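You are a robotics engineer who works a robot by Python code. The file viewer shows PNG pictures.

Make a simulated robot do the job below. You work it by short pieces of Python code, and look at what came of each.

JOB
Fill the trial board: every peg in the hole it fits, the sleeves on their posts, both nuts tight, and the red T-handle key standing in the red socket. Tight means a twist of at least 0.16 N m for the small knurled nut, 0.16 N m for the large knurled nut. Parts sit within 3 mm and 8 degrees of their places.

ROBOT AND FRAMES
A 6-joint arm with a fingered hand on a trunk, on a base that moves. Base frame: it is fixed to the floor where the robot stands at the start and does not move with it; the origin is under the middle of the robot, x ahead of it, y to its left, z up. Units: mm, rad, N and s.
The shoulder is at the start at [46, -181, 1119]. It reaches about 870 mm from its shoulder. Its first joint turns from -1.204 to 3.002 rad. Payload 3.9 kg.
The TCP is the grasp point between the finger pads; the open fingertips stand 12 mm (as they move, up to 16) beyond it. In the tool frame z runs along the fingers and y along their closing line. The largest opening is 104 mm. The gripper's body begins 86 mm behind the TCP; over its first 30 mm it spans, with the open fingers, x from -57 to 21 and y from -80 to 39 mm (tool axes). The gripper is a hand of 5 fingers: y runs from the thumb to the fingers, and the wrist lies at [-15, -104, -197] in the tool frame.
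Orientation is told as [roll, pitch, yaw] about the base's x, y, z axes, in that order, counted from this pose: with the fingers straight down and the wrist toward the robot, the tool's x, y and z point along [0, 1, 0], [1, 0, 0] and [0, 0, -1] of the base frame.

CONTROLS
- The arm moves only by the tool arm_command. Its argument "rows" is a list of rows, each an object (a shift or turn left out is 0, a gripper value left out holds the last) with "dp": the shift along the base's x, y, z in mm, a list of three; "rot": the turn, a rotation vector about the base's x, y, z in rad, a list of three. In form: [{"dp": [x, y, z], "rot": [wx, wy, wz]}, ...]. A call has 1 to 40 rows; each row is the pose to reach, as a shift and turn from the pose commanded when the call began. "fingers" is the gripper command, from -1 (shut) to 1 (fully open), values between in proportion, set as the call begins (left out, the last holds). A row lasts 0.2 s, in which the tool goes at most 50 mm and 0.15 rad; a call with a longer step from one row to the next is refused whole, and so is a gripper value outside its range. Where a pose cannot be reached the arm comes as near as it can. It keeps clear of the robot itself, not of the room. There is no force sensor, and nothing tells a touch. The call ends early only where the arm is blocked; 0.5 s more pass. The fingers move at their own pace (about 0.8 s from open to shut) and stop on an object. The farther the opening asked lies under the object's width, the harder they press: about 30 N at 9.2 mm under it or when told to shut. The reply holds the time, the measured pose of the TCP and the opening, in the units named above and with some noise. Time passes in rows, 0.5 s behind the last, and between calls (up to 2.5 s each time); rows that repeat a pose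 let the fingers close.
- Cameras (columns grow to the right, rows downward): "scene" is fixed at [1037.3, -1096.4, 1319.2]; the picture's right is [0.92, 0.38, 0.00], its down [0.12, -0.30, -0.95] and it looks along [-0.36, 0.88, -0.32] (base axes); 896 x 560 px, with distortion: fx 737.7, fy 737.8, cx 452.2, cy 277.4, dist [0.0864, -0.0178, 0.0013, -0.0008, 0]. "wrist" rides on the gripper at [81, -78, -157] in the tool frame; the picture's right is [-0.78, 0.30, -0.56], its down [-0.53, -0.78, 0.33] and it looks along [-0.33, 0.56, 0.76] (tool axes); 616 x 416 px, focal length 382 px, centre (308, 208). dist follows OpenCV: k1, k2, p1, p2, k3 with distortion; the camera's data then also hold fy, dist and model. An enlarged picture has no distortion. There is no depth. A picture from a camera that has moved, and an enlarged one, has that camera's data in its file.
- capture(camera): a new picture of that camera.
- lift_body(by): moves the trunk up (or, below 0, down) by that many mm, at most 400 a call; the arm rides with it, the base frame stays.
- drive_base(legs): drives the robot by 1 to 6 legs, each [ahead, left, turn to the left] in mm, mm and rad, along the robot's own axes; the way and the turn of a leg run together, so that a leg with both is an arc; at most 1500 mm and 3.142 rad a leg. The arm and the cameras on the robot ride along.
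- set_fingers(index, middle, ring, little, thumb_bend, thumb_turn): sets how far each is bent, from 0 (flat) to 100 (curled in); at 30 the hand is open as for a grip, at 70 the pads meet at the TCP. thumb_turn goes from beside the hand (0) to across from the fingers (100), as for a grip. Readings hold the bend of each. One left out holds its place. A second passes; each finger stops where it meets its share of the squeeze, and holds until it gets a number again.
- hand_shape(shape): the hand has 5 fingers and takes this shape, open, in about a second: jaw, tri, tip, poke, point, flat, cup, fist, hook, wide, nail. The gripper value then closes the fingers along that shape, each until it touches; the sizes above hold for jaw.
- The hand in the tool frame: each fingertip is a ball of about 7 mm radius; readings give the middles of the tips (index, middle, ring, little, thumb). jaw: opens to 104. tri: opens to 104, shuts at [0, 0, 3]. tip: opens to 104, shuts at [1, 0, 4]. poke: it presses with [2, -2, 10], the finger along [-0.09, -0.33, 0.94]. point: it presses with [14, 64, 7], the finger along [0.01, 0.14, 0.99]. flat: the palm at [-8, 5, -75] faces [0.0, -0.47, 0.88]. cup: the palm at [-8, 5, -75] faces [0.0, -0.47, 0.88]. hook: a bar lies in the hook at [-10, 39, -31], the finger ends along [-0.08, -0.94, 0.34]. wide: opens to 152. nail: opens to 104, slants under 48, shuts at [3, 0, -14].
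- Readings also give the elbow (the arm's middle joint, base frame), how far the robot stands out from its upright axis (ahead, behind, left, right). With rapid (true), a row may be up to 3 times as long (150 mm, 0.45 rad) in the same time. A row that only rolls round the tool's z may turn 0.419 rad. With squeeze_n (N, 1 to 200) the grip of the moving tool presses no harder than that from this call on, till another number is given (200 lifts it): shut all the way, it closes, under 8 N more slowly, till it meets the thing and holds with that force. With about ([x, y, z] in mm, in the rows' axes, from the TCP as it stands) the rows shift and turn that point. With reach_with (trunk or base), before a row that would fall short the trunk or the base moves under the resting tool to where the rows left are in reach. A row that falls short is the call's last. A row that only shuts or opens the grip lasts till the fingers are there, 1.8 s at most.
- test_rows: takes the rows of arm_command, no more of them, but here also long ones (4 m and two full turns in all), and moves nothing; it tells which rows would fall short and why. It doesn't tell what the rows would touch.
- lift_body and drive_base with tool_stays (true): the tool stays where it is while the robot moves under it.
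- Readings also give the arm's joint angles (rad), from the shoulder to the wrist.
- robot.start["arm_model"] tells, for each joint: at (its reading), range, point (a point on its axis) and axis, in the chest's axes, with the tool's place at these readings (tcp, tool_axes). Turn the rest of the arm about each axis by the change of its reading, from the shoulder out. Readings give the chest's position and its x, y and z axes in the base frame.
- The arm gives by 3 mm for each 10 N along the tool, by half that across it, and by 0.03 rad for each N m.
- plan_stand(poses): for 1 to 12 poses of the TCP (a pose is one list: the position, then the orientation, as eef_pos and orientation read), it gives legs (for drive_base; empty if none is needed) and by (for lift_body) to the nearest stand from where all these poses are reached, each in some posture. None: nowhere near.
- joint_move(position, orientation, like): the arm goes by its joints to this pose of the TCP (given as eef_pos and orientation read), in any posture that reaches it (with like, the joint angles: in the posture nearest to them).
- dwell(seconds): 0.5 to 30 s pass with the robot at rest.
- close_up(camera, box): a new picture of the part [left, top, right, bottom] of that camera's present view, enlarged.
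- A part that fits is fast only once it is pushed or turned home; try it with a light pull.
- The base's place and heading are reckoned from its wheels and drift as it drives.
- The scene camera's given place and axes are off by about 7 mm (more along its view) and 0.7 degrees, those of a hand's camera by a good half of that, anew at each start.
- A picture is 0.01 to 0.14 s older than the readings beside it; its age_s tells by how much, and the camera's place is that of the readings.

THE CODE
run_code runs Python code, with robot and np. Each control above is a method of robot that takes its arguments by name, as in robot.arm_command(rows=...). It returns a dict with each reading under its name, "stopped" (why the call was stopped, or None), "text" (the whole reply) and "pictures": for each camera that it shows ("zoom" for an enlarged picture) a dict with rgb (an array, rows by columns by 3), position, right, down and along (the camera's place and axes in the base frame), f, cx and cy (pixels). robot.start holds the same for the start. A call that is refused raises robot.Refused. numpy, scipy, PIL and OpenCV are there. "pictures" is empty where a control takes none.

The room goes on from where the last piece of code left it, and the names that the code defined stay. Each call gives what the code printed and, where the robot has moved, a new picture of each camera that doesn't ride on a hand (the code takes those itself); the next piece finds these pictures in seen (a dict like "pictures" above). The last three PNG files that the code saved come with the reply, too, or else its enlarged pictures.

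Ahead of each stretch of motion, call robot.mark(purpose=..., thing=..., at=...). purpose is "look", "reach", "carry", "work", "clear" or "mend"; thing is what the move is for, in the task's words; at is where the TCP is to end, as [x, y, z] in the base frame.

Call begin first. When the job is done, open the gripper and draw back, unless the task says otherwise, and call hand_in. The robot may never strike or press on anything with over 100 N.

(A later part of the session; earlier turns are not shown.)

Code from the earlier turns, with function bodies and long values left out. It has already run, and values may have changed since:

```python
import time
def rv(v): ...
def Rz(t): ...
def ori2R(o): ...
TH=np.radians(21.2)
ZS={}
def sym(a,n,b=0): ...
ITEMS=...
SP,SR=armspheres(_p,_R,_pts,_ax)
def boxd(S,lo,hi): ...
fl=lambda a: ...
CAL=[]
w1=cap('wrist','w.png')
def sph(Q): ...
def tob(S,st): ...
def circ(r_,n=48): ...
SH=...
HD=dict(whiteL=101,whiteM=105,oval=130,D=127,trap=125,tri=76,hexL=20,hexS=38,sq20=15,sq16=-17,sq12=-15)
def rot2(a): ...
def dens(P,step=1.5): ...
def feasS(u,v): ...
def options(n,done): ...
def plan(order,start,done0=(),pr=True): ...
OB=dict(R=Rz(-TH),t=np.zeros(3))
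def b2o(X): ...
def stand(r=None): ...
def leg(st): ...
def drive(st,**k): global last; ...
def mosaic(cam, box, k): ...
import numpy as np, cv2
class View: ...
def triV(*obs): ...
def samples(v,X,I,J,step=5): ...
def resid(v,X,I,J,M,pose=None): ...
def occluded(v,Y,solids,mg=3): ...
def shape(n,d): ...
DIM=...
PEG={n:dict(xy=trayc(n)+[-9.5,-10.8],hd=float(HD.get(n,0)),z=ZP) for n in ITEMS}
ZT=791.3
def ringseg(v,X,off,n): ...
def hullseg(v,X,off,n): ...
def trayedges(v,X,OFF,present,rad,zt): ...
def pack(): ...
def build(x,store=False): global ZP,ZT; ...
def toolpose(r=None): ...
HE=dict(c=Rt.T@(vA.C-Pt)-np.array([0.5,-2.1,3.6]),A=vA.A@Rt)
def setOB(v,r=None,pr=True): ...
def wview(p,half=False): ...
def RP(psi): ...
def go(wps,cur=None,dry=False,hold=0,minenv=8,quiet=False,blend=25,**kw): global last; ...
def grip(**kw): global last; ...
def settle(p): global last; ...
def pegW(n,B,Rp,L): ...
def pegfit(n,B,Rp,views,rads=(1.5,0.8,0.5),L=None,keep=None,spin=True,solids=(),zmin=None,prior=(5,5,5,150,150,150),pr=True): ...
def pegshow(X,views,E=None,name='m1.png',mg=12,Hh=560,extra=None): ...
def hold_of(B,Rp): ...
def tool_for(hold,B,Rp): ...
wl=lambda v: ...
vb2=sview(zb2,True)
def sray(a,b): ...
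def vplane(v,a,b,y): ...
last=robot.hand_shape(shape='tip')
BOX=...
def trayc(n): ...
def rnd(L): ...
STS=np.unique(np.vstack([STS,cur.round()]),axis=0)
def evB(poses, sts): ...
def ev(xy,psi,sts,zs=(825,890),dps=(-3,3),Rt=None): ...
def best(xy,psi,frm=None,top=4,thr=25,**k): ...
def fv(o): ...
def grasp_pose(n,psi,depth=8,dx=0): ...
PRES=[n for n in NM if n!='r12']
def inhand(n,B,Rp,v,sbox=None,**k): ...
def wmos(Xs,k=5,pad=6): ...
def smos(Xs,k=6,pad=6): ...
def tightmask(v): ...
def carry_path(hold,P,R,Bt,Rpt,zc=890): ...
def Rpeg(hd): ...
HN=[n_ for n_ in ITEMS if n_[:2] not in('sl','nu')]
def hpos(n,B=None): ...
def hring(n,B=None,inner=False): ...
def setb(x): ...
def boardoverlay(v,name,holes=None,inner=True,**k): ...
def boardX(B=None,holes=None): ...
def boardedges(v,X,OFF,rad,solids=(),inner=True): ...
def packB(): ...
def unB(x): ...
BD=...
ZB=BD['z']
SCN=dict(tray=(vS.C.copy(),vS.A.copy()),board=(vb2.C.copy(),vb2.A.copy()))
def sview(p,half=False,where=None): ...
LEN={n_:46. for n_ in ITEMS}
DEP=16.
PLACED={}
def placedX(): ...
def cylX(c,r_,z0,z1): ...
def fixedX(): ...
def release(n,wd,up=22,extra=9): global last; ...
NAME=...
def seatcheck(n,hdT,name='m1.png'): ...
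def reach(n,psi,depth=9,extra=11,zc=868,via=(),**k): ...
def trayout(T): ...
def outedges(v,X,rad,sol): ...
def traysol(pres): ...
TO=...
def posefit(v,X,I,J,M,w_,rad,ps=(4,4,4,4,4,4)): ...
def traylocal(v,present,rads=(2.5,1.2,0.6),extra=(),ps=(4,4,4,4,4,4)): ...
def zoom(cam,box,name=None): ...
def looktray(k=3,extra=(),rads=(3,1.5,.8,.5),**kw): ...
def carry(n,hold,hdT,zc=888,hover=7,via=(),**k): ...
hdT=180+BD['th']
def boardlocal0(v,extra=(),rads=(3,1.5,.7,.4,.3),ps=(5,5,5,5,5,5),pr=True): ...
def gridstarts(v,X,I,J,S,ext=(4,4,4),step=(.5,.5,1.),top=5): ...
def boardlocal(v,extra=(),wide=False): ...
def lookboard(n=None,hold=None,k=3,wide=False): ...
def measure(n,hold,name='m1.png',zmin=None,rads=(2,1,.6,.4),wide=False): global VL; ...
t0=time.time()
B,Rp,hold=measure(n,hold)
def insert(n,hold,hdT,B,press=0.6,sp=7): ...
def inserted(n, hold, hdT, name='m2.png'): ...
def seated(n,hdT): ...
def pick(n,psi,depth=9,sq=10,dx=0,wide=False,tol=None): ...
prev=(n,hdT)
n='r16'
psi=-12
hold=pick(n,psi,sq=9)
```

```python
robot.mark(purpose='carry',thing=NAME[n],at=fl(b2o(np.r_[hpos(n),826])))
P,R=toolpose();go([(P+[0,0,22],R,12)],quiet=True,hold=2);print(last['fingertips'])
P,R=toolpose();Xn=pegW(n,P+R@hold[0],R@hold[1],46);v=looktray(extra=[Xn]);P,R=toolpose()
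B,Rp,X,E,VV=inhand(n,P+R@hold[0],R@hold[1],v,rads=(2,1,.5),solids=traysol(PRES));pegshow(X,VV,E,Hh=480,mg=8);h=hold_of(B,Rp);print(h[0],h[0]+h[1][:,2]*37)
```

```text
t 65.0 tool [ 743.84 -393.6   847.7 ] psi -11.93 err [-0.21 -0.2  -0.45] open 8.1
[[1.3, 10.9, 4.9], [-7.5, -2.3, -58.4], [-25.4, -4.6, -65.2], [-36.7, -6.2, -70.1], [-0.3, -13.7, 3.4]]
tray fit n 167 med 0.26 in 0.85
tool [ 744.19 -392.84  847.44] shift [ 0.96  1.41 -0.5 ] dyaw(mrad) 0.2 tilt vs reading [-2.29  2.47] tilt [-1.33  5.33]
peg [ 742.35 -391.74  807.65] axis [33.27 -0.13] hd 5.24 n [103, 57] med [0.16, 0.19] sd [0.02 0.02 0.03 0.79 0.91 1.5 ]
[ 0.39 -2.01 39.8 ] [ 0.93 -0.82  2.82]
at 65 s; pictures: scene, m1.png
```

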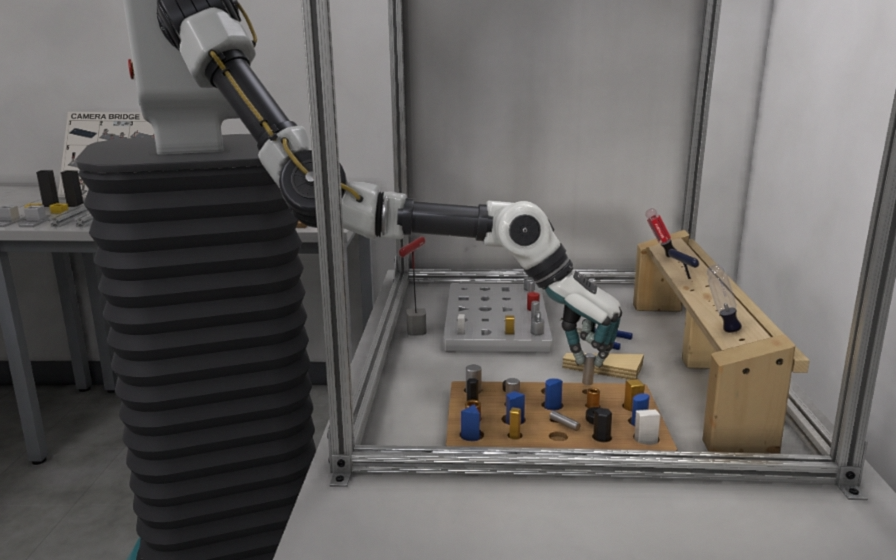

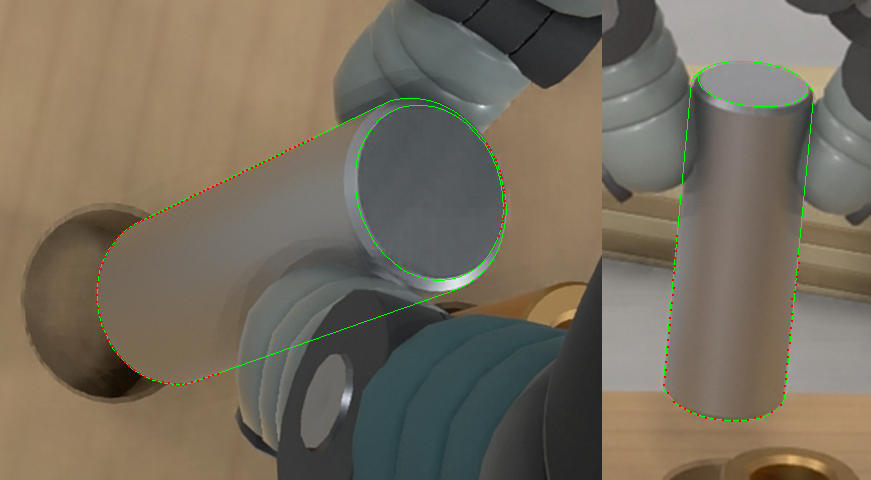

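```python
hold=h
def hd_for(hold,psi):
    Rp=RP(psi)@hold[1];return np.degrees(np.arctan2(Rp[1,0],Rp[0,0]))
hdT=hd_for(hold,90)
carry(n,hold,hdT,hover=6)
B,Rp,hold=measure(n,hold,rads=(2.5,1.2,.6,.4));print(hold[0]+hold[1][:,2]*37)
```

```text
19 rows {'err': np.float64(0.0), 'env': 31, 'near': {'key': (31, 2)}, 'bellows': 23, 'smin': 68, 'lim': np.float64(0.43), 'q': array([ 0.55,  0.13,  0.  ,  1.17,  0.76, -1.51, -1.23])} every row is in reach
t 69.0 tool [635.06  -8.21 848.49] psi 90.29 err [2.9  0.81 0.25] open 8.1
board fit n 1114 med 0.15 in 0.94 score 812
scores [812, 811, 811, 810, 810, 810, 804, 800, 363, 221]
tool [630.07  -8.35 849.35] shift [-1.09 -1.    1.92] dyaw(mrad) 0.4 tilt vs reading [-1.71 -3.62] tilt [-8.1  38.13]
peg [629.14  -8.83 809.19] axis [-0.63 -1.71] hd 107.56 n [99, 41] med [0.13, 0.27] sd [0.03 0.03 0.07 1.03 0.82 1.5 ]
off hole [-2.06  0.92] height 6.79 hold [ 0.47 -2.09 40.11] slip [ 0.08 -0.08  0.31]
[ 0.92 -0.67  3.14]
at 69 s; pictures: scene, m1.png
```

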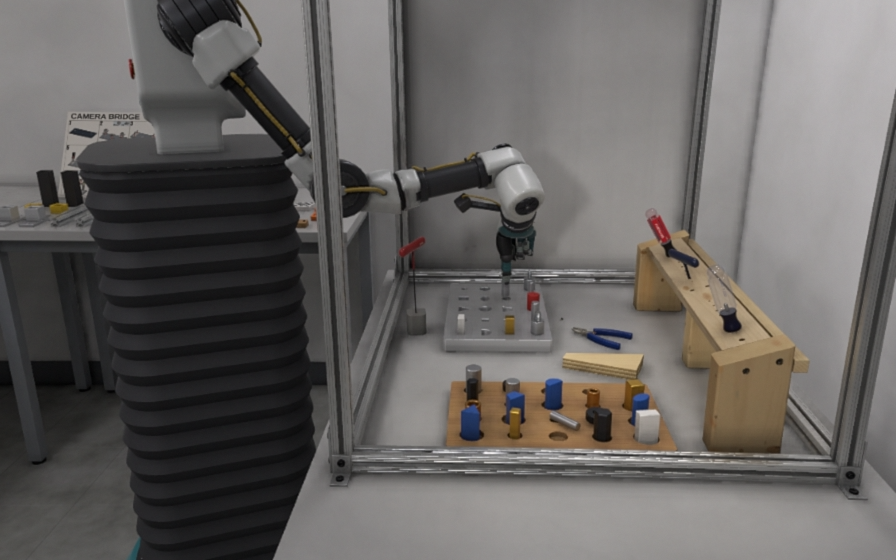

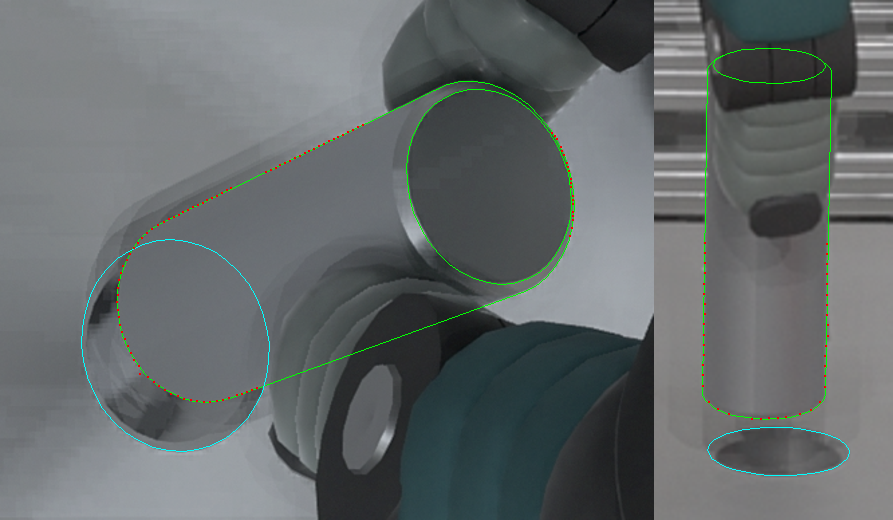

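```python
insert(n,hold,hdT,B);a,b=inserted(n,hold,hdT)
for m,ps in (('r24',(-60,-45,-30)),):
    for p in ps: print(m,p,ev(PEG[m]['xy'],p,[stand()]))
    for p in (90,105,120): print('place',p,ev(hpos(m),p,[stand()]))
```

```text
t 70.3 tool [633.61 -10.46 828.01] psi 89.74 err [ 1.45 -1.26  2.05] open 8.1
board fit n 1179 med 0.16 in 0.96 score 870
scores [890, 871, 871, 867, 867, 867, 866, 866, 858, 335]
tool [632.58 -10.01 827.72] shift [ 0.52 -1.06  0.41] dyaw(mrad) -0.8 tilt vs reading [-2.89 -3.31] tilt [-8.34 30.92]
tool says foot at [ 0.43 -0.99] -14.83 ; picture says foot depth -14.56 n 43
r24 -60 [29.73]
r24 -45 [34.88]
r24 -30 [22.99]
place 90 [3.46]
place 105 [18.82]
place 120 [11.78]
at 70 s; pictures: scene, m2.png
```

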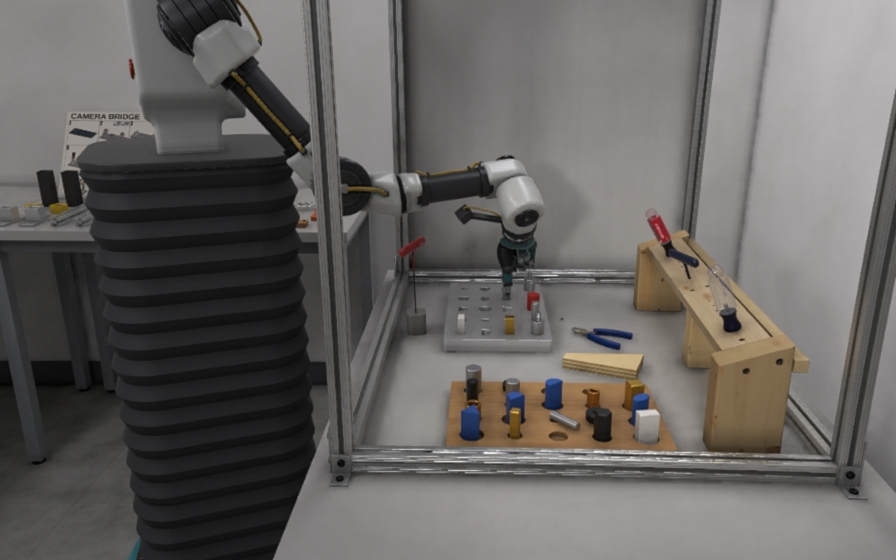

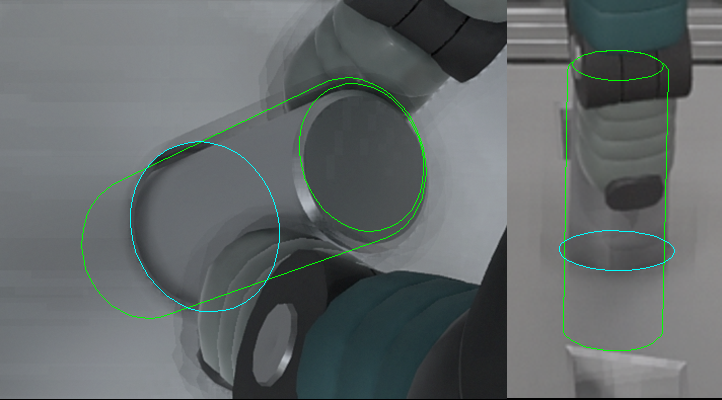

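```python
t0=time.time()
def holec(n): return hpos(n) if n in HN else hpos('r12')+rot2(BD['th'])@[135,-58*ITEMS[n][1][1]]
for m in ('r24','r20'):
    print(m,{p:round(ev(PEG[m]['xy'],p,[stand()])[0]) for p in range(-75,121,15)})
    print('  ',{p:round(ev(hpos(m),p,[stand()])[0]) for p in range(45,136,15)})
for n_ in ITEMS: SH[n_]=shape(n_,DIM[n_]);HD[n_]=PEG[n_]['hd']
cur=stand();STS=np.unique(np.vstack([STS,cur.round()]),axis=0)
dS=np.maximum(np.linalg.norm(STS[:,None,:2]-STS[None,:,:2],axis=2)/250,np.abs(STS[:,None,2]-STS[None,:,2])/35);CM=np.where(dS>0,1+dS,0)
FP={m:feasS(*trayc(m)) for m in ITEMS};FQ={m:feasS(*holec(m)) for m in ITEMS}
posts=np.vstack([dens(circ(12.5)+holec(m)) for m in('nutS','nutL')]+[dens(circ(7)+holec(m)) for m in('slS','slL')])
ITEMS['tri']=ITEMS['tri'][:2]+(sym(76,120)+sym(16,120,60),)
_opt=options
OC={}
def options(n,done):
    key=(n,frozenset(done))
    if key not in OC: OC[key]=_opt(n,done)
    return OC[key]
done0=['r12','sq16','whiteM','r16']
for od in (['r24','r20','hexS','sq12','tri','hexL','sq20','oval'],['r24','hexS','r20','tri','sq12','hexL','oval','sq20'],['r20','r24','sq12','hexS','tri','sq20','oval','hexL']):
    PL,tot=plan(od,cur,done0)
print(time.time()-t0)
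```

```text
r24 {-75: 25, -60: 30, -45: 35, -30: 23, -15: 0, 0: -18, 15: -25, 30: -99, 45: -6, 60: 12, 75: 20, 90: 13, 105: -4, 120: -99}
   {45: -2, 60: -5, 75: -4, 90: 3, 105: 19, 120: 12, 135: -99}
r20 {-75: 55, -60: 53, -45: 48, -30: 40, -15: 31, 0: 22, 15: 19, 30: 21, 45: 16, 60: -14, 75: -99, 90: -99, 105: -99, 120: -99}
   {45: -16, 60: -5, 75: -5, 90: 0, 105: 13, 120: 8, 135: -99}
('r24', [69.0, -24.0, 20.0], -45, 26, 15, [45.0, -80.0, 30.0], 120, 26, 52)
('r20', [45.0, -80.0, 30.0], -60, 27, 4, [45.0, -80.0, 30.0], 120, 26, 19)
('hexS', [75.0, -20.0, 10.0], 38, 30, 15, [75.0, -20.0, 10.0], 60, 12, 22)
('sq12', [75.0, -20.0, 10.0], -17, 33, 18, [45.0, 160.0, 20.0], -90, 26, 17)
('tri', [135.0, 40.0, 10.0], -104, 33, -7, [45.0, 100.0, 30.0], -60, 14, 16)
('hexL', [135.0, -20.0, 20.0], -48, 25, 19, [75.0, -50.0, 30.0], 120, 24, 22)
('sq20', [135.0, -80.0, 30.0], 14, 13, 15, [75.0, 40.0, 40.0], 0, 16, 36)
('oval', [135.0, -50.0, 30.0], -52, 25, 5, [75.0, 40.0, 40.0], 0, 25, -5)
39.72643993240904
('r24', [75.0, -20.0, 10.0], 60, 29, 4, [75.0, -20.0, 10.0], 105, 14, 43)
('hexS', [75.0, -20.0, 10.0], 38, 30, 15, [75.0, -20.0, 10.0], 60, 12, 22)
('r20', [75.0, -20.0, 10.0], 15, 33, 8, [135.0, 40.0, 20.0], 120, 26, 19)
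('tri', [105.0, -20.0, 10.0], -104, 33, -7, [45.0, 100.0, 30.0], -60, 14, 16)
('sq12', [135.0, -20.0, 10.0], -107, 25, 4, [45.0, 160.0, 20.0], -90, 26, 17)
('hexL', [135.0, -20.0, 20.0], -48, 25, 19, [75.0, 100.0, 40.0], 60, 26, 22)
('oval', [135.0, -50.0, 30.0], -52, 25, 5, [75.0, 40.0, 40.0], 0, 25, -5)
('sq20', [135.0, -80.0, 30.0], 14, 13, 15, [75.0, 40.0, 40.0], 0, 16, -7)
47.30061883919682
('r20', [69.0, -24.0, 20.0], -30, 33, 10, [45.0, -140.0, 30.0], 120, 22, 19)
('r24', [45.0, -140.0, 30.0], -30, 29, 23, [45.0, -140.0, 30.0], 120, 26, 47)
('sq12', [135.0, -20.0, 10.0], -107, 25, 4, [45.0, 160.0, 20.0], -90, 26, 17)
('hexS', [75.0, -20.0, 10.0], 38, 30, 15, [75.0, -20.0, 10.0], 60, 12, 20)
('tri', [75.0, -20.0, 10.0], -104, 25, -7, [45.0, 100.0, 30.0], -60, 14, 16)
('sq20', [135.0, -80.0, 30.0], 14, 13, 15, [75.0, 40.0, 40.0], 0, 16, 36)
('oval', [135.0, -50.0, 30.0], -52, 25, 5, [75.0, 40.0, 40.0], 0, 25, -5)
('hexL', [135.0, -20.0, 20.0], -48, 25, 19, [75.0, 100.0, 40.0], 60, 26, 17)
39.4606615927791
9.31947636604309
at 70 s; pictures: none, as the robot has not moved
```

```python
t0=time.time()
SS=[(ub,vb,h) for ub in (40,70,100,130) for vb in range(-100,81,30) for h in (0,5,10,15,20,25)]
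OPT=dict(r24=([45,60,75,-45],[95,105,115]),hexS=([38,-22],[60,120]),r20=([15,30,-30],[100,110,120]),sq12=([-17,73],[90]),tri=([-44,16],[120,60]))
T_={m:({p:ev(PEG[m]['xy'],p,SS,dps=(0,)) for p in a},{p:ev(hpos(m),p,SS,dps=(-2,2)) for p in b}) for m,(a,b) in OPT.items()}
rowsc=[]
for k,st in enumerate(SS):
    d={}
    for m,(a,b) in T_.items():
        prs=[(-44,120),(16,60)] if m=='tri' else [(pa,pb) for pa in a for pb in b]
        pa,pb=max(prs,key=lambda p:min(a[p[0]][k],b[p[1]][k],18)-abs(p[0]-p[1])/40);d[m]=(pa,pb,round(a[pa][k]),round(b[pb][k]))
    rowsc.append((sum(np.clip(min(x[2:]),0,16) for x in d.values()),st,d))
for r_ in sorted(rowsc,key=lambda a:-a[0])[:10]:print(r_)
print(time.time()-t0)
```

```text
(np.int64(65), (40, -100, 20), {'r24': (60, 105, 20, 22), 'hexS': (-22, 60, 44, 17), 'r20': (30, 110, 26, 20), 'sq12': (-17, 90, 22, 9), 'tri': (-44, 120, 36, 8)})
(np.int64(65), (40, -70, 15), {'r24': (75, 105, 27, 21), 'hexS': (38, 60, 31, 17), 'r20': (30, 110, 34, 20), 'sq12': (-17, 90, 42, 9), 'tri': (-44, 120, 51, 8)})
(np.int64(65), (40, -70, 20), {'r24': (75, 105, 27, 22), 'hexS': (-22, 60, 36, 17), 'r20': (30, 110, 31, 20), 'sq12': (-17, 90, 30, 9), 'tri': (-44, 120, 30, 8)})
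(np.int64(65), (40, -40, 15), {'r24': (60, 105, 32, 22), 'hexS': (38, 60, 32, 17), 'r20': (30, 110, 25, 20), 'sq12': (-17, 90, 34, 9), 'tri': (-44, 120, 47, 8)})
(np.int64(65), (40, -40, 20), {'r24': (75, 105, 21, 22), 'hexS': (38, 60, 16, 17), 'r20': (30, 110, 25, 20), 'sq12': (-17, 90, 30, 9), 'tri': (-44, 120, 24, 8)})
(np.int64(64), (40, -100, 15), {'r24': (75, 105, 36, 16), 'hexS': (38, 60, 25, 15), 'r20': (30, 110, 41, 17), 'sq12': (-17, 90, 41, 9), 'tri': (-44, 120, 55, 8)})
(np.int64(62), (70, -70, 20), {'r24': (-45, 105, 49, 20), 'hexS': (-22, 60, 20, 17), 'r20': (15, 110, 29, 20), 'sq12': (-17, 90, 13, 9), 'tri': (-44, 120, 9, 5)})
(np.int64(61), (40, -10, 15), {'r24': (60, 105, 23, 22), 'hexS': (38, 60, 27, 17), 'r20': (15, 110, 28, 20), 'sq12': (-17, 90, 24, 9), 'tri': (-44, 120, 43, 4)})
(np.int64(58), (40, -70, 10), {'r24': (75, 95, 22, 9), 'hexS': (38, 60, 34, 17), 'r20': (30, 110, 32, 19), 'sq12': (-17, 90, 44, 9), 'tri': (-44, 120, 64, 8)})
(np.int64(58), (40, -40, 10), {'r24': (60, 95, 30, 9), 'hexS': (38, 60, 34, 17), 'r20': (30, 110, 21, 17), 'sq12': (-17, 90, 34, 9), 'tri': (-44, 120, 62, 8)})
2.2682018280029297
at 70 s; pictures: none, as the robot has not moved
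```

```python
vk=sview(ZS['k'],True,'board');vw1=View(w1,Rz(-TH),np.zeros(3),True)
Ro=ori2R(CAL[0][0]['orientation']);Pw=Rz(-TH)@np.array(CAL[0][0]['eef_pos']);Rw=Rz(-TH)@Ro;vw1.C=Pw+Rw@HE['c']+[0,0,-3];vw1.A=HE['A']@Rw.T
print(triV((vk,313,120),(vw1,178.5,163)),triV((vk,412,55),(vw1,190,191)),triV((vk,313,120),(vw1,190,191)),vk.onz(313,120,944),vk.onz(412,55,944))
KA,KB=vk.onz(313,120,944),vk.onz(412,55,944)
BOX.pop('key',None)
def segd(S,a,b):
    t=np.clip(((S-a)@(b-a))/((b-a)@(b-a)),0,1);return np.linalg.norm(S-a-t[...,None]*(b-a),axis=-1)
CAPS=dict(keyh=(KA,KB,13),keys=(np.array([462,-137,790.]),(KA+KB)/2,8))
def dists(Sb,skip=()):
    d={k:boxd(Sb,*b)-SR for k,b in BOX.items() if k not in skip};d.update({k:segd(Sb,a,b)-r_-SR for k,(a,b,r_) in CAPS.items() if k not in skip});return d
def envc(Sb,skip=()): return np.min([d.min(-1) for d in dists(Sb,skip).values()],0)
def near(Sb,lim=100): return {k:(round(float(d.min())),int(d.argmin()%len(SR))) for k,d in dists(Sb).items() if d.min()<lim}
def drivesim(q,s0,s1):
    S,p=sph(np.array(q,float)[None]);lg=leg(s1) if s0 is None else None;s0=stand() if s0 is None else np.array(s0,float);s1=np.array(s1,float)
    sts=[s0+(s1-s0)*f for f in np.linspace(0,1,15)];Sb=np.concatenate([tob(S,st) for st in sts])+[0,0,OB['t'][2]];pb=np.concatenate([tob(p,st) for st in sts])+[0,0,OB['t'][2]]
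    lowc=min((boxd(pb-[0,0,35],*b).min()-20) for k,b in BOX.items() if k in('rack','tools','postR','postL','side'));kc=min(segd(pb,a,b).min()-r_-45 for a,b,r_ in CAPS.values())
    return round(float(envc(Sb,('tray','board','table')).min())),near(Sb,30),round(float(lowc)),round(float(kc)),pb[[0,-1]].round()
def shifted(P,R,s1):
    # pose to take now so that the drive to stand s1 brings the tool to (P,R)
    s0=stand();D=Rz(np.radians(s0[2]-s1[2]));return np.r_[s0[:2],0]+D@(P-np.r_[s1[:2],0]),D@R
def armdrive(P,R,s1,pre=(),**k):
    Ps,Rs=shifted(P,R,s1);wps=list(pre)+[(Ps,Rs)];sm=go(wps,dry=True);ds=drivesim(sm['q'],None,s1);print('drive',ds)
    assert ds[0]>12 and ds[2]>20 and ds[3]>10
    go(wps,quiet=True,**k);return drive(s1)
for m,p in (('sq12',90),('tri',120),('r20',110),('r24',105),('hexS',60)): print(m,ev(hpos(m),p,[(40,-55,15)]))
release(n,16);PLACED[n]=hdT;prev=(n,hdT)
n='hexS';psi=PEG[n]['hd'];Pg_,Rg_,wd=grasp_pose(n,psi,9);P,R=toolpose()
robot.mark(purpose='reach',thing=NAME[n],at=fl(b2o(Pg_)))
armdrive(np.r_[Pg_[:2],866],Rg_,(40,-55,15),pre=[(np.r_[P[:2],866],R),(np.array([640,-200,870.]),RP(70))],fingers=fv(wd+11));seated(*prev)
```

```text
(array([ 439.25, -135.26,  931.96]), [2.8, 2.8]) (array([ 476.2 , -149.55,  963.62]), [0.05, 0.05]) (array([ 442.18, -171.52,  944.26]), [1.1, 1.1]) [ 441.12 -167.56  944.  ] [470.78 -79.51 944.  ]
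sq12 [33.98]
tri [9.62]
r20 [20.9]
r24 [21.44]
hexS [26.33]
t 71.6 open 24.8 [59.0, 94.0, 96.0, 97.0, 60.0, 100.0] [[-0.2, 19.9, 4.2], [-8.1, -4.3, -49.1], [0.4, -20.7, 3.0]] None
12 rows {'err': np.float64(0.0), 'env': 31, 'near': {'keyh': (31, 2), 'keys': (37, 2)}, 'bellows': 23, 'smin': 62, 'lim': np.float64(0.47), 'q': array([-0.01,  0.92,  0.  ,  1.44,  1.3 , -0.94, -0.66])} every row is in reach
drive (34, {}, 174, 220, array([[ 632., -354.,  866.],
       [ 571., -434.,  866.]]))
t 74.5 tool [ 633.89 -354.82  865.62] psi 43.69 err [ 1.58 -1.18 -0.38] open 24.7
stand [ 40.74 -53.7   15.04] t 76.1
r16 top above board 29.92
at 76 s; pictures: scene, m3.png
```

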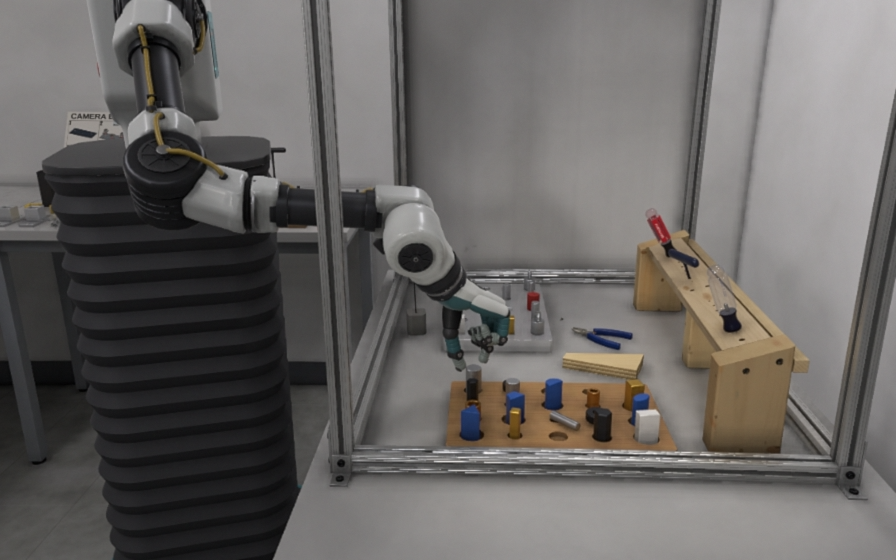

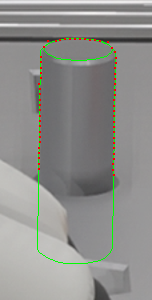

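```python
def traylocal1(v,present,rads,extra=(),ps=(4,4,4,4,4,4)):
    X0,OFF=TRX;sol=traysol(present)+list(extra)
    for rad in rads:
        I,J,M,w_=trayedges(v,X0,OFF,present,rad,ZT)
        if len(extra):
            ok=~occluded(v,(X0[I]+X0[J])/2,extra,4);I,J,M,w_=I[ok],J[ok],M[ok],w_[ok]
        k,_,Y,d,M2,w2_=outedges(v,trayout(TO),rad,sol);X=np.r_[X0,Y-d,Y+d];a=len(X0)+np.arange(len(Y))
        I=np.r_[I,a];J=np.r_[J,a+len(Y)];M=np.r_[M,M2];w_=np.r_[w_,w2_*.6]
        posefit(v,X,I,J,M,w_,rad,ps)
    r_=resid(v,X,I,J,M);v.E=M;v.sc=(w_*np.exp(-(r_/.8)**2)).sum();v.stat=(len(r_),np.median(np.abs(r_)).round(2),(np.abs(r_)<1).mean().round(2))
def looktray(k=3,extra=(),wide=False,**kw):
    global TRX
    wide=wide or 'rads' in kw
    v=wview(settle(mosaic('wrist',[0,0,590,400],k)));TRX=X,OFF=build(pack());sol={m:X[OFF[m][0]:sum(OFF[m])] for m in PRES};o=[]
    for key,(off,cnt) in OFF.items():
        well=key[0]=='W'
        if (not well and (key not in PRES or key[:2]=='nu')) or ((X[off:off+cnt]-v.C)@v.A[2]).min()<50: continue
        I,J,S=samples(v,X,*(ringseg if well else hullseg)(v,X,off,cnt),8)
        if not len(I): continue
        Y=X[I]+(X[J]-X[I])*S[:,None];ok=~occluded(v,Y,[s_ for m,s_ in sol.items() if m!=key]+list(extra),3)&(well|(Y[:,2]>ZT+4));o.append((I[ok],J[ok],S[ok]))
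    I,J,S=[np.concatenate(a) for a in zip(*o)];C0,A0=v.C.copy(),v.A.copy();res_=[];ps=(12,12,4,4,4,12) if wide else (4,4,4,4,4,4);Pt_=toolpose()[0]
    for yaw in ((-.01,0,.01) if wide else (0,)):
        v.C,v.A=Pt_+Rz(yaw)@(C0-Pt_),A0@Rz(yaw).T;C1,A1=v.C.copy(),v.A.copy()
        for d in [np.zeros(3)]+gridstarts(v,X,I,J,S,(12,12,10) if wide else (4,4,4),(.6,.6,2) if wide else (.5,.5,2),2):
            v.C,v.A=C1+d,A1.copy();traylocal1(v,PRES,(2,1,.6),extra,ps);res_.append((v.sc,v.C.copy(),v.A.copy()))
    res_.sort(key=lambda a:-a[0]);v.C,v.A=res_[0][1:];traylocal1(v,PRES,(.5,),extra,ps);print('tray fit',v.stat,[round(a[0]) for a in res_]);setOB(v);return v
hold=pick(n,psi,wide=True)
```

```text
tray fit (368, np.float64(0.43), np.float64(0.8)) [195, 195, 195, 195, 195, 195, 195, 194, 194]
tool [ 569.93 -434.    863.48] shift [ 1.08  0.19 -3.73] dyaw(mrad) -1.5 tilt vs reading [-0.07  0.49] tilt [-0.15  3.34]
peg moved by [0.03 0.1 ] -0.49 n 59
t 78.0 tool [ 573.23 -433.68  822.7 ] psi 38.44 err [ 2.5   0.46 -2.69] open 24.7
tray fit (325, np.float64(0.46), np.float64(0.85)) [182, 180, 179]
tool [ 571.93 -432.61  824.68] shift [1.28 2.13 2.14] dyaw(mrad) 2.2 tilt vs reading [-0.71 -0.63] tilt [-0.47  1.18]
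grasp error in tool axes [-0.46 -1.89 -0.71]
t 79.1 open 12.0 [66.0, 94.0, 97.0, 97.0, 65.0, 100.0] [[0.5, 10.8, 3.8], [-8.7, -4.0, -48.6], [0.2, -13.9, 2.6]] None
hold [-0.25 -1.9  39.3 ]
at 79 s; pictures: scene, m2.png, m1.png
```

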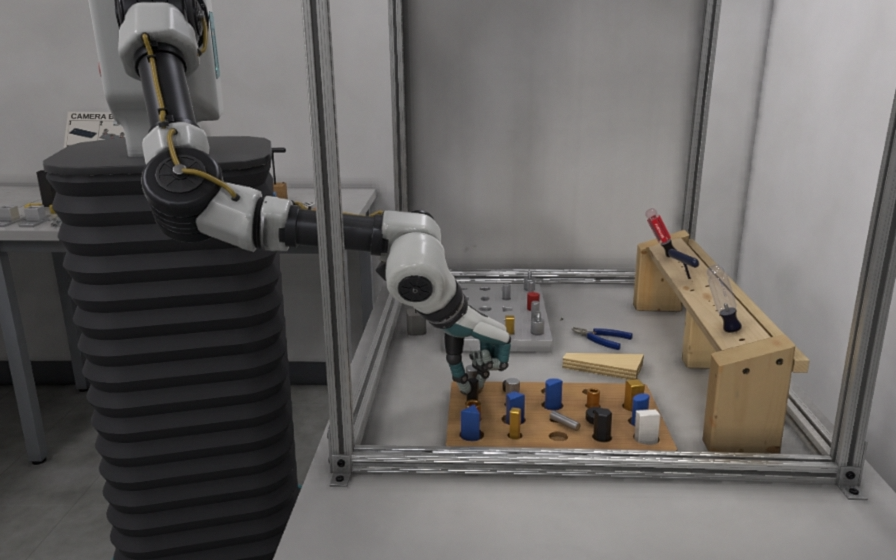

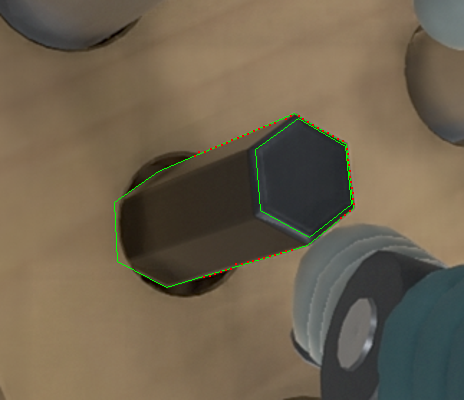

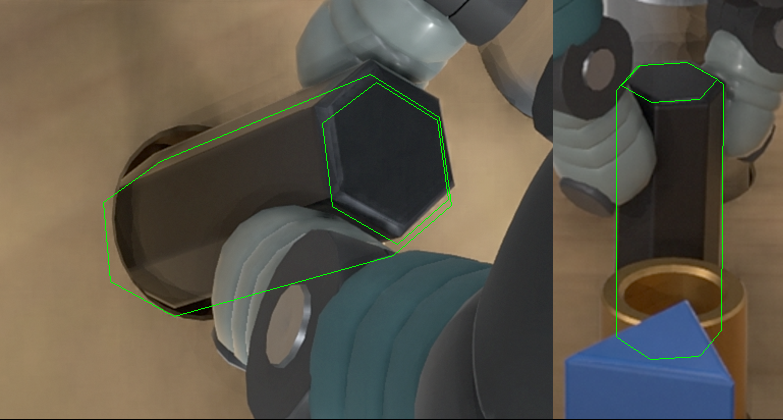

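```python
vb2.C,vb2.A=[a.copy() for a in SCN['board']]
for nm_,j,pts in (('studL',4,[(684,262),(682,315),(681,388)]),('postL',3,[(669,203)]),('socket',2,[(656,151),(655,242)]),('postS',1,[(645,76)]),('studS',0,[(634,6),(632,52),(631,117)])):
    v0_=hpos('r12')[1]-58*j-0.57
    print(nm_,[(vplane(vb2,a,b,v0_)-[0,0,ZB]).round(1).tolist() for a,b in pts])
hdT=60+BD['th']
carry(n,hold,hdT,hover=6)
B,Rp,hold=measure(n,hold,rads=(3,1.5,.7,.4),wide=True)
```

```text
studL [[679.4, -184.0, 39.3], [679.3, -184.0, 23.3], [679.7, -184.0, 1.0]]
postL [[679.5, -126.0, 35.3]]
socket [[679.8, -68.0, 30.6], [680.4, -68.0, 0.8]]
postS [[680.3, -10.0, 34.9]]
studS [[680.4, 48.0, 39.3], [680.2, 48.0, 23.4], [680.5, 48.0, 0.7]]
14 rows {'err': np.float64(0.0), 'env': 36, 'near': {'postR': (36, 6)}, 'bellows': 20, 'smin': 61, 'lim': np.float64(0.56), 'q': array([ 0.46,  0.16,  0.  ,  1.28,  0.62, -1.31, -0.85])} every row is in reach
t 82.2 tool [ 634.85 -121.68  849.53] psi 59.88 err [3.34 2.28 1.83] open 10.7
board fit n 1380 med 0.11 in 0.96 score 1082
scores [1083, 1082, 1082, 1082, 1082, 1081, 1081, 1081, 1081, 1081, 1081, 1081, 1081, 1081, 1080, 270]
tool [ 628.78 -124.56  849.45] shift [-3.6  -0.65  0.61] dyaw(mrad) -2.3 tilt vs reading [-1.04 -2.81] tilt [ 2.97 -1.41]
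peg [ 628.61 -126.76  810.25] axis [ 8.53 11.82] hd 58.2 n [95, 31] med [0.32, 0.3] sd [0.03 0.02 0.07 1.31 1.06 4.98]
off hole [-2.1  -1.08] height 7.85 hold [-0.94 -1.98 39.2 ] slip [-0.69 -0.08 -0.09]
at 82 s; pictures: scene, m1.png
```

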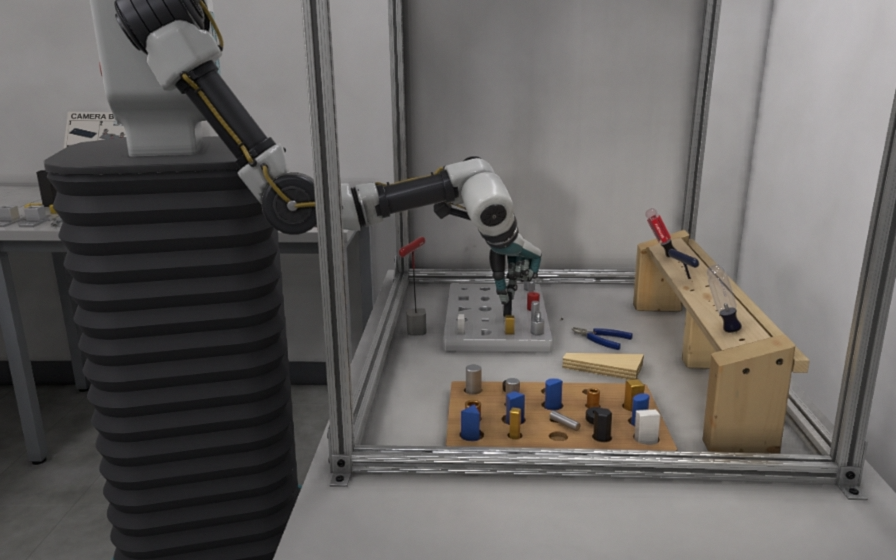

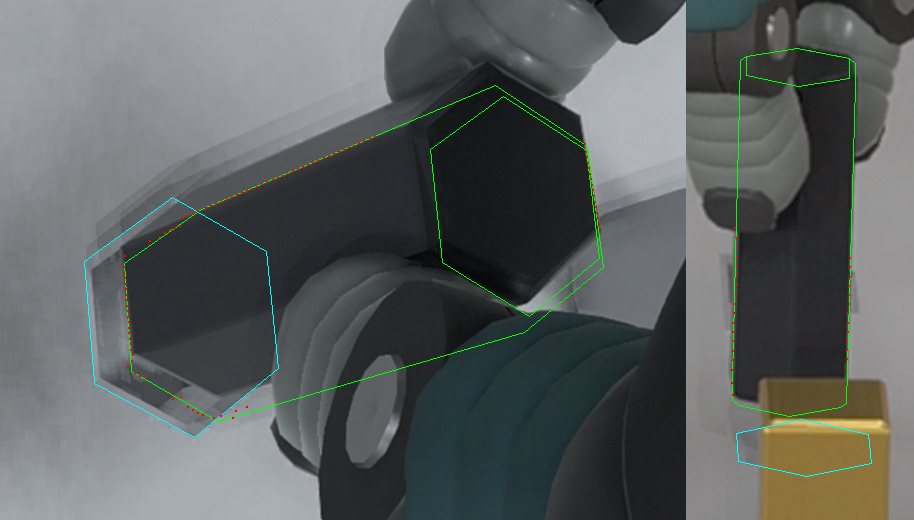

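```python
def fitscore(X,views,E): return sum((e[3]*np.exp(-(resid(v,X,*e[:3])/.7)**2)).sum() for v,e in zip(views,E) if len(e[0]))
def multifit(n,B,Rp,views,rads=None,spread=2.,**k):
    k=dict(k);k.pop('pr',None);res_=[];Rt_=toolpose()[1];L=LEN[n]
    for dx in (-spread*.7,0,spread*.7):
        for dy in (-spread,0,spread):
            for dz in (0,) if dx or dy else (-1.5,0,1.5):
                o=pegfit(n,B+Rt_@[dx,dy,dz],Rp,views,rads=(1.6,.8),pr=False,**k);res_.append((fitscore(o[2],views,o[3]),)+o[:2])
    res_.sort(key=lambda a:-a[0]);_,B1,R1=res_[0];r2=[res_[0]]
    for ax in ([1,0,0],[0,1,0],[0,0,1]):
        for sg in (-1,1):
            D=rv(np.array(ax)*sg*(.03 if ax[2]==0 else .06))
            for c in ((0,L) if ax[2]==0 else (0,)):
                piv=B1+R1[:,2]*c;o=pegfit(n,piv+D@(B1-piv),D@R1,views,rads=(1.2,.6),pr=False,**k);r2.append((fitscore(o[2],views,o[3]),)+o[:2])
    r2.sort(key=lambda a:-a[0]);print('peg scores',[round(a[0]) for a in res_],[round(a[0]) for a in r2])
    return pegfit(n,r2[0][1],r2[0][2],views,rads=(.5,.4),**k)
def inhand(n,B,Rp,v,**k):
    X=pegW(n,B,Rp,LEN[n]);P,R=toolpose()
    vw=wmos(X,5,9);vw.C,vw.A=v.C.copy(),v.A.copy();tightmask(vw)
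    vs=smos(X,6);ztip=(R.T@(B-P))[2]-14
    B,Rp,X,E=multifit(n,B,Rp,[vw,vs],keep=[None,lambda Y0,m:Y0[:,2]<ztip-3],spin=n[0]!='r' and n[:2] not in('sl','nu'),**k);return B,Rp,X,E,[vw,vs]
def fixedX(): return [cylX(holec(m),r_,ZB,ZB+h_) for m,r_,h_ in (('nutS',14,40),('slS',9,36),('slL',12,36),('nutL',15,40))]+[cylX(hpos('r12')+rot2(BD['th'])@[135,-116],13,ZB,ZB+31)]
t0=time.time();B,Rp,hold=measure(n,hold);print(time.time()-t0)
```

```text
board fit n 1369 med 0.11 in 0.96 score 1075
scores [1076, 1075, 1075, 1075, 1075, 1074, 1074, 1074, 1073, 338]
tool [ 628.78 -124.56  849.45] shift [ 0.   -0.   -0.01] dyaw(mrad) -0.0 tilt vs reading [-1.02 -2.78] tilt [ 2.94 -1.39]
peg scores [95, 95, 93, 79, 78, 77, 77, 63, 53, 52, 43] [95, 95, 94, 94, 94, 93, 93, 93, 79, 73, 63]
peg [ 628.71 -124.9   810.14] axis [ 6.77 12.88] hd 60.19 n [110, 32] med [0.27, 0.76] sd [0.04 0.02 0.08 1.26 0.94 3.78]
off hole [-1.99  0.78] height 7.74 hold [-0.1  -0.32 39.31] slip [0.84 1.67 0.11]
14.132092714309692
at 82 s; pictures: m1.png
```

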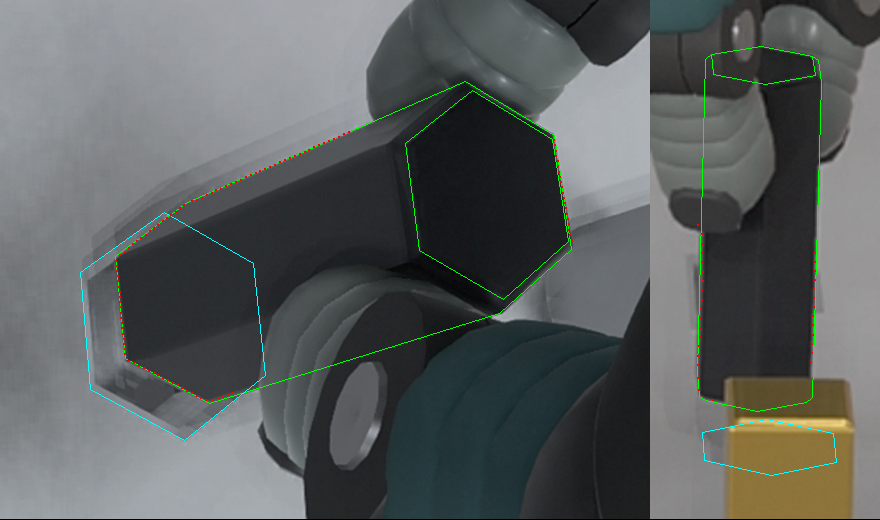

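```python
insert(n,hold,hdT,B,press=1.0);a,b=inserted(n,hold,hdT)
```

```text
t 83.9 tool [ 632.97 -125.14  825.74] psi 59.29 err [2.46 0.7  1.03] open 10.8
board fit n 1420 med 0.12 in 0.95 score 1107
scores [1107, 1105, 1105, 1105, 1105, 1104, 1104, 1103, 1103, 391]
tool [ 630.99 -125.36  825.39] shift [-0.87 -0.38  0.29] dyaw(mrad) 1.3 tilt vs reading [-1.65 -1.26] tilt [11.3   7.99]
tool says foot at [0.6  0.38] -16.32 ; picture says foot depth -15.68 n 33
at 84 s; pictures: scene, m2.png
```

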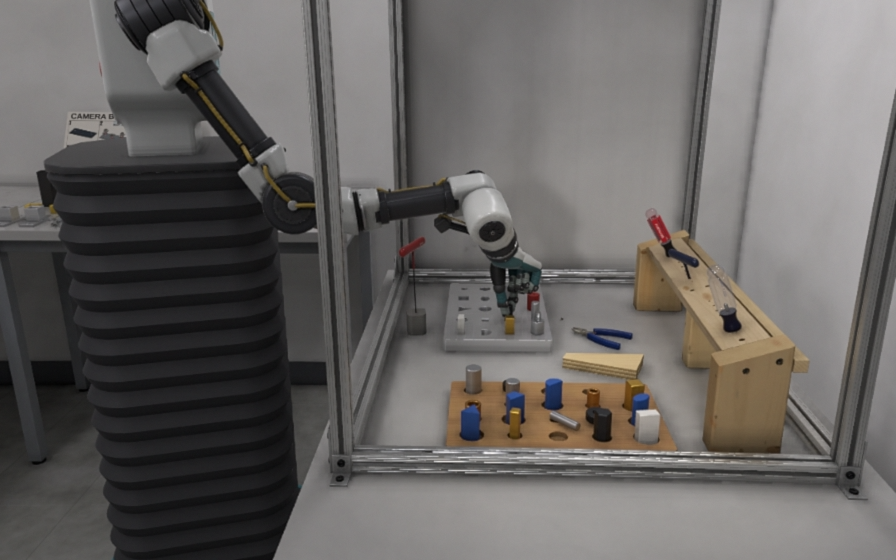

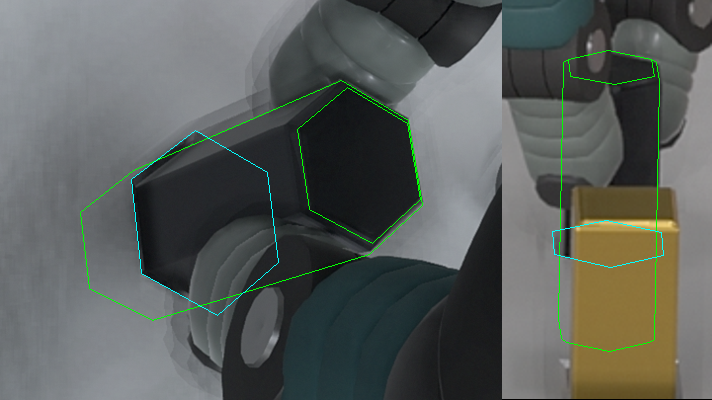

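```python
def pick(n,psi,depth=9,sq=10,dx=0,wide=False,tol=None):
    v=looktray(wide=wide)
    B0=np.r_[PEG[n]['xy'],PEG[n]['z']-LEN[n]];R0p=Rpeg(PEG[n]['hd']);tightmask(v);rnd_=n[0]=='r' or n[:2] in('sl','nu')
    B,Rp,X,E=pegfit(n,B0,R0p,[v],rads=(1,.6,.4),zmin=ZT+3,prior=(2,2,.05,1,1,50),spin=not rnd_,pr=False,solids=traysol([m for m in PRES if m!=n]))
    dh=0 if rnd_ else (np.degrees(np.arctan2(Rp[1,0],Rp[0,0]))-PEG[n]['hd']+180)%360-180;print('peg moved by',B[:2]-B0[:2],round(dh,2),'n',len(E[0][0]))
    pegshow(X,[v],E,'m2.png',Hh=400,mg=15)
    assert np.abs(B[:2]-B0[:2]).max()<1.2 and abs(dh)<4 and len(E[0][0])>20
    PEG[n]['xy']=B[:2].copy();PEG[n]['hd']+=dh/2
    Pg_,Rg_,wd=grasp_pose(n,psi+dh/2,depth,dx);P,R=toolpose()
    go([(Pg_+[0,0,min(15,P[2]-Pg_[2]-2)],Rg_,9),(Pg_,Rg_,8)],quiet=True,blend=4)
    tol=tol or (0.8 if rnd_ or n in('tri','oval','D') else 2)
    for it in range(3):
        v=looktray();P,R=toolpose();e=R.T@(Pg_-P);print('grasp error in tool axes',e)
        if abs(e[0])<tol and abs(e[1])<2.5 and abs(e[2])<2.5: break
        assert it<2
        go([(Pg_,Rg_,3)],quiet=True)
    grip(fingers=-1,squeeze_n=sq);PRES.remove(n)
    h=(R.T@(np.r_[PEG[n]['xy'],PEG[n]['z']-LEN[n]]-P)-[0,e[1]+.7,0],R.T@Rpeg(PEG[n]['hd']))
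    X=pegW(n,P+R@h[0],R@h[1],LEN[n]);vw=wmos(X,5);vw.C,vw.A=v.C.copy(),v.A.copy();pegshow(X,[vw,smos(X,6)],None,'m2.png',Hh=420,mg=10);print('hold',h[0]);return h
release(n,15);PLACED[n]=hdT;prev=(n,hdT)
n='r24';psi=72
wd=reach(n,psi);seated(*prev)
hold=pick(n,psi,sq=12)
hdT=hd_for(hold,105)
carry(n,hold,hdT,hover=6)
B,Rp,hold=measure(n,hold)
```

```text
t 85.2 open 24.7 [60.0, 95.0, 97.0, 97.0, 61.0, 100.0] [[0.2, 18.8, 3.8], [-8.4, -3.5, -49.4], [-0.4, -20.5, 3.0]] None
10 rows {'err': np.float64(0.0), 'env': 39, 'near': {'keyh': (39, 3)}, 'bellows': 21, 'smin': 55, 'lim': np.float64(0.56), 'q': array([ 0.33,  0.75,  0.  ,  1.13,  1.33, -1.4 , -1.35])} every row is in reach
t 87.7 tool [ 572.84 -391.21  849.23] psi 72.09 err [ 0.82  0.74 -1.16] open 33.2
hexS top above board 30.24
tray fit (208, np.float64(0.46), np.float64(0.78)) [109, 108, 106]
tool [ 574.57 -391.98  847.88] shift [ 4.1   0.05 -1.82] dyaw(mrad) -2.9 tilt vs reading [-1.75 -3.13] tilt [-3.57  3.09]
peg moved by [0.03 0.02] 0 n 80
t 88.8 tool [ 575.3  -391.81  825.01] psi 71.98 err [ 3.24  0.12 -0.38] open 33.2
tray fit (170, np.float64(0.37), np.float64(0.78)) [94, 93, 89]
tool [ 572.16 -391.82  825.24] shift [ 0.57 -0.67 -0.5 ] dyaw(mrad) -0.1 tilt vs reading [-2.2  -2.42] tilt [ 4.64 -3.91]
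grasp error in tool axes [ 0.07 -0.14 -0.15]
t 90.3 open 19.0 [63.0, 96.0, 99.0, 100.0, 63.0, 100.0] [[0.9, 15.3, 3.9], [-7.3, -2.7, -51.7], [0.1, -17.4, 2.7]] None
hold [ 0.47 -0.66 39.85]
14 rows {'err': np.float64(0.0), 'env': 45, 'near': {}, 'bellows': 24, 'smin': 55, 'lim': np.float64(0.23), 'q': array([ 0.64,  0.05,  0.  ,  1.04,  0.69, -1.67, -1.53])} every row is in reach
t 93.3 tool [590.36 -66.81 848.9 ] psi 104.92 err [ 2.23 -0.05  0.64] open 18.8
board fit n 666 med 0.12 in 0.98 score 526
scores [525, 524, 524, 523, 521, 507, 502, 286, 179, 157]
tool [584.89 -66.11 851.81] shift [-3.07  0.55  2.16] dyaw(mrad) 3.8 tilt vs reading [-0.41 -3.33] tilt [5.13 4.19]
peg scores [151, 151, 151, 150, 150, 148, 137, 63, 57, 56, 12] [152, 152, 152, 152, 152, 152, 152, 151, 151, 150, 60]
peg [584.27 -65.56 811.3 ] axis [ 9.51 -5.44] hd 34.61 n [140, 50] med [0.13, 0.2] sd [0.02 0.03 0.08 1.07 0.73 1.49]
off hole [-3.68  1.97] height 8.9 hold [ 0.58  0.53 40.51] slip [0.1  1.19 0.65]
at 93 s; pictures: scene, m3.png, m2.png, m1.png
```

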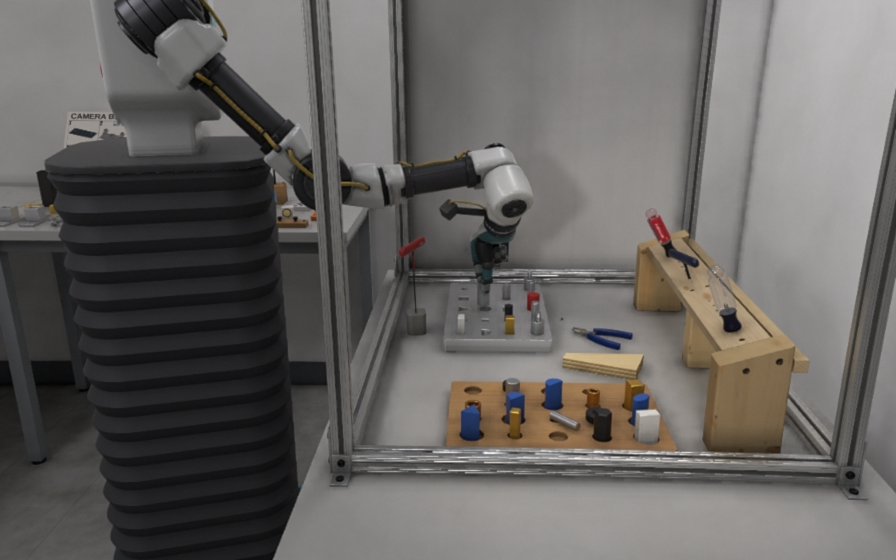

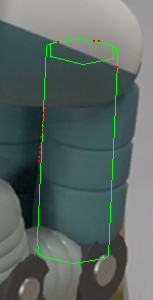

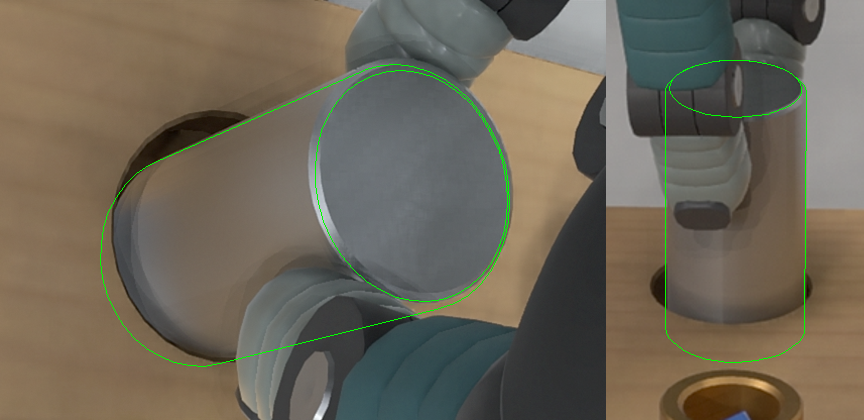

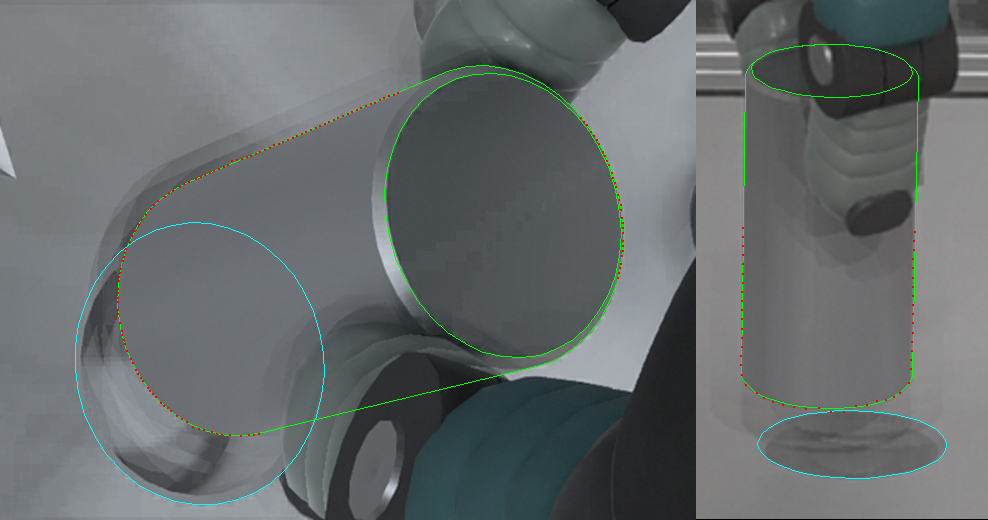

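```python
AREA=['board']
def area(a):
    if a!=AREA[0]: OB['t']=OB['t']+np.array([-3.0,0.4,1.8])*(1 if a=='board' else -1);AREA[0]=a
insert(n,hold,hdT,B,press=1.0);a,b=inserted(n,hold,hdT)
```

```text
t 94.9 tool [592.59 -67.21 826.36] psi 105.19 err [4.41 0.65 0.44] open 18.9
board fit n 663 med 0.12 in 0.98 score 520
scores [520, 520, 520, 520, 519, 519, 518, 174, 166, 166]
tool [588.93 -67.65 826.54] shift [-1.29  0.19  0.04] dyaw(mrad) -1.3 tilt vs reading [-0.54 -0.77] tilt [12.87 -2.23]
tool says foot at [0.78 0.17] -16.37 ; picture says foot depth -16.03 n 48
at 95 s; pictures: scene, m2.png
```

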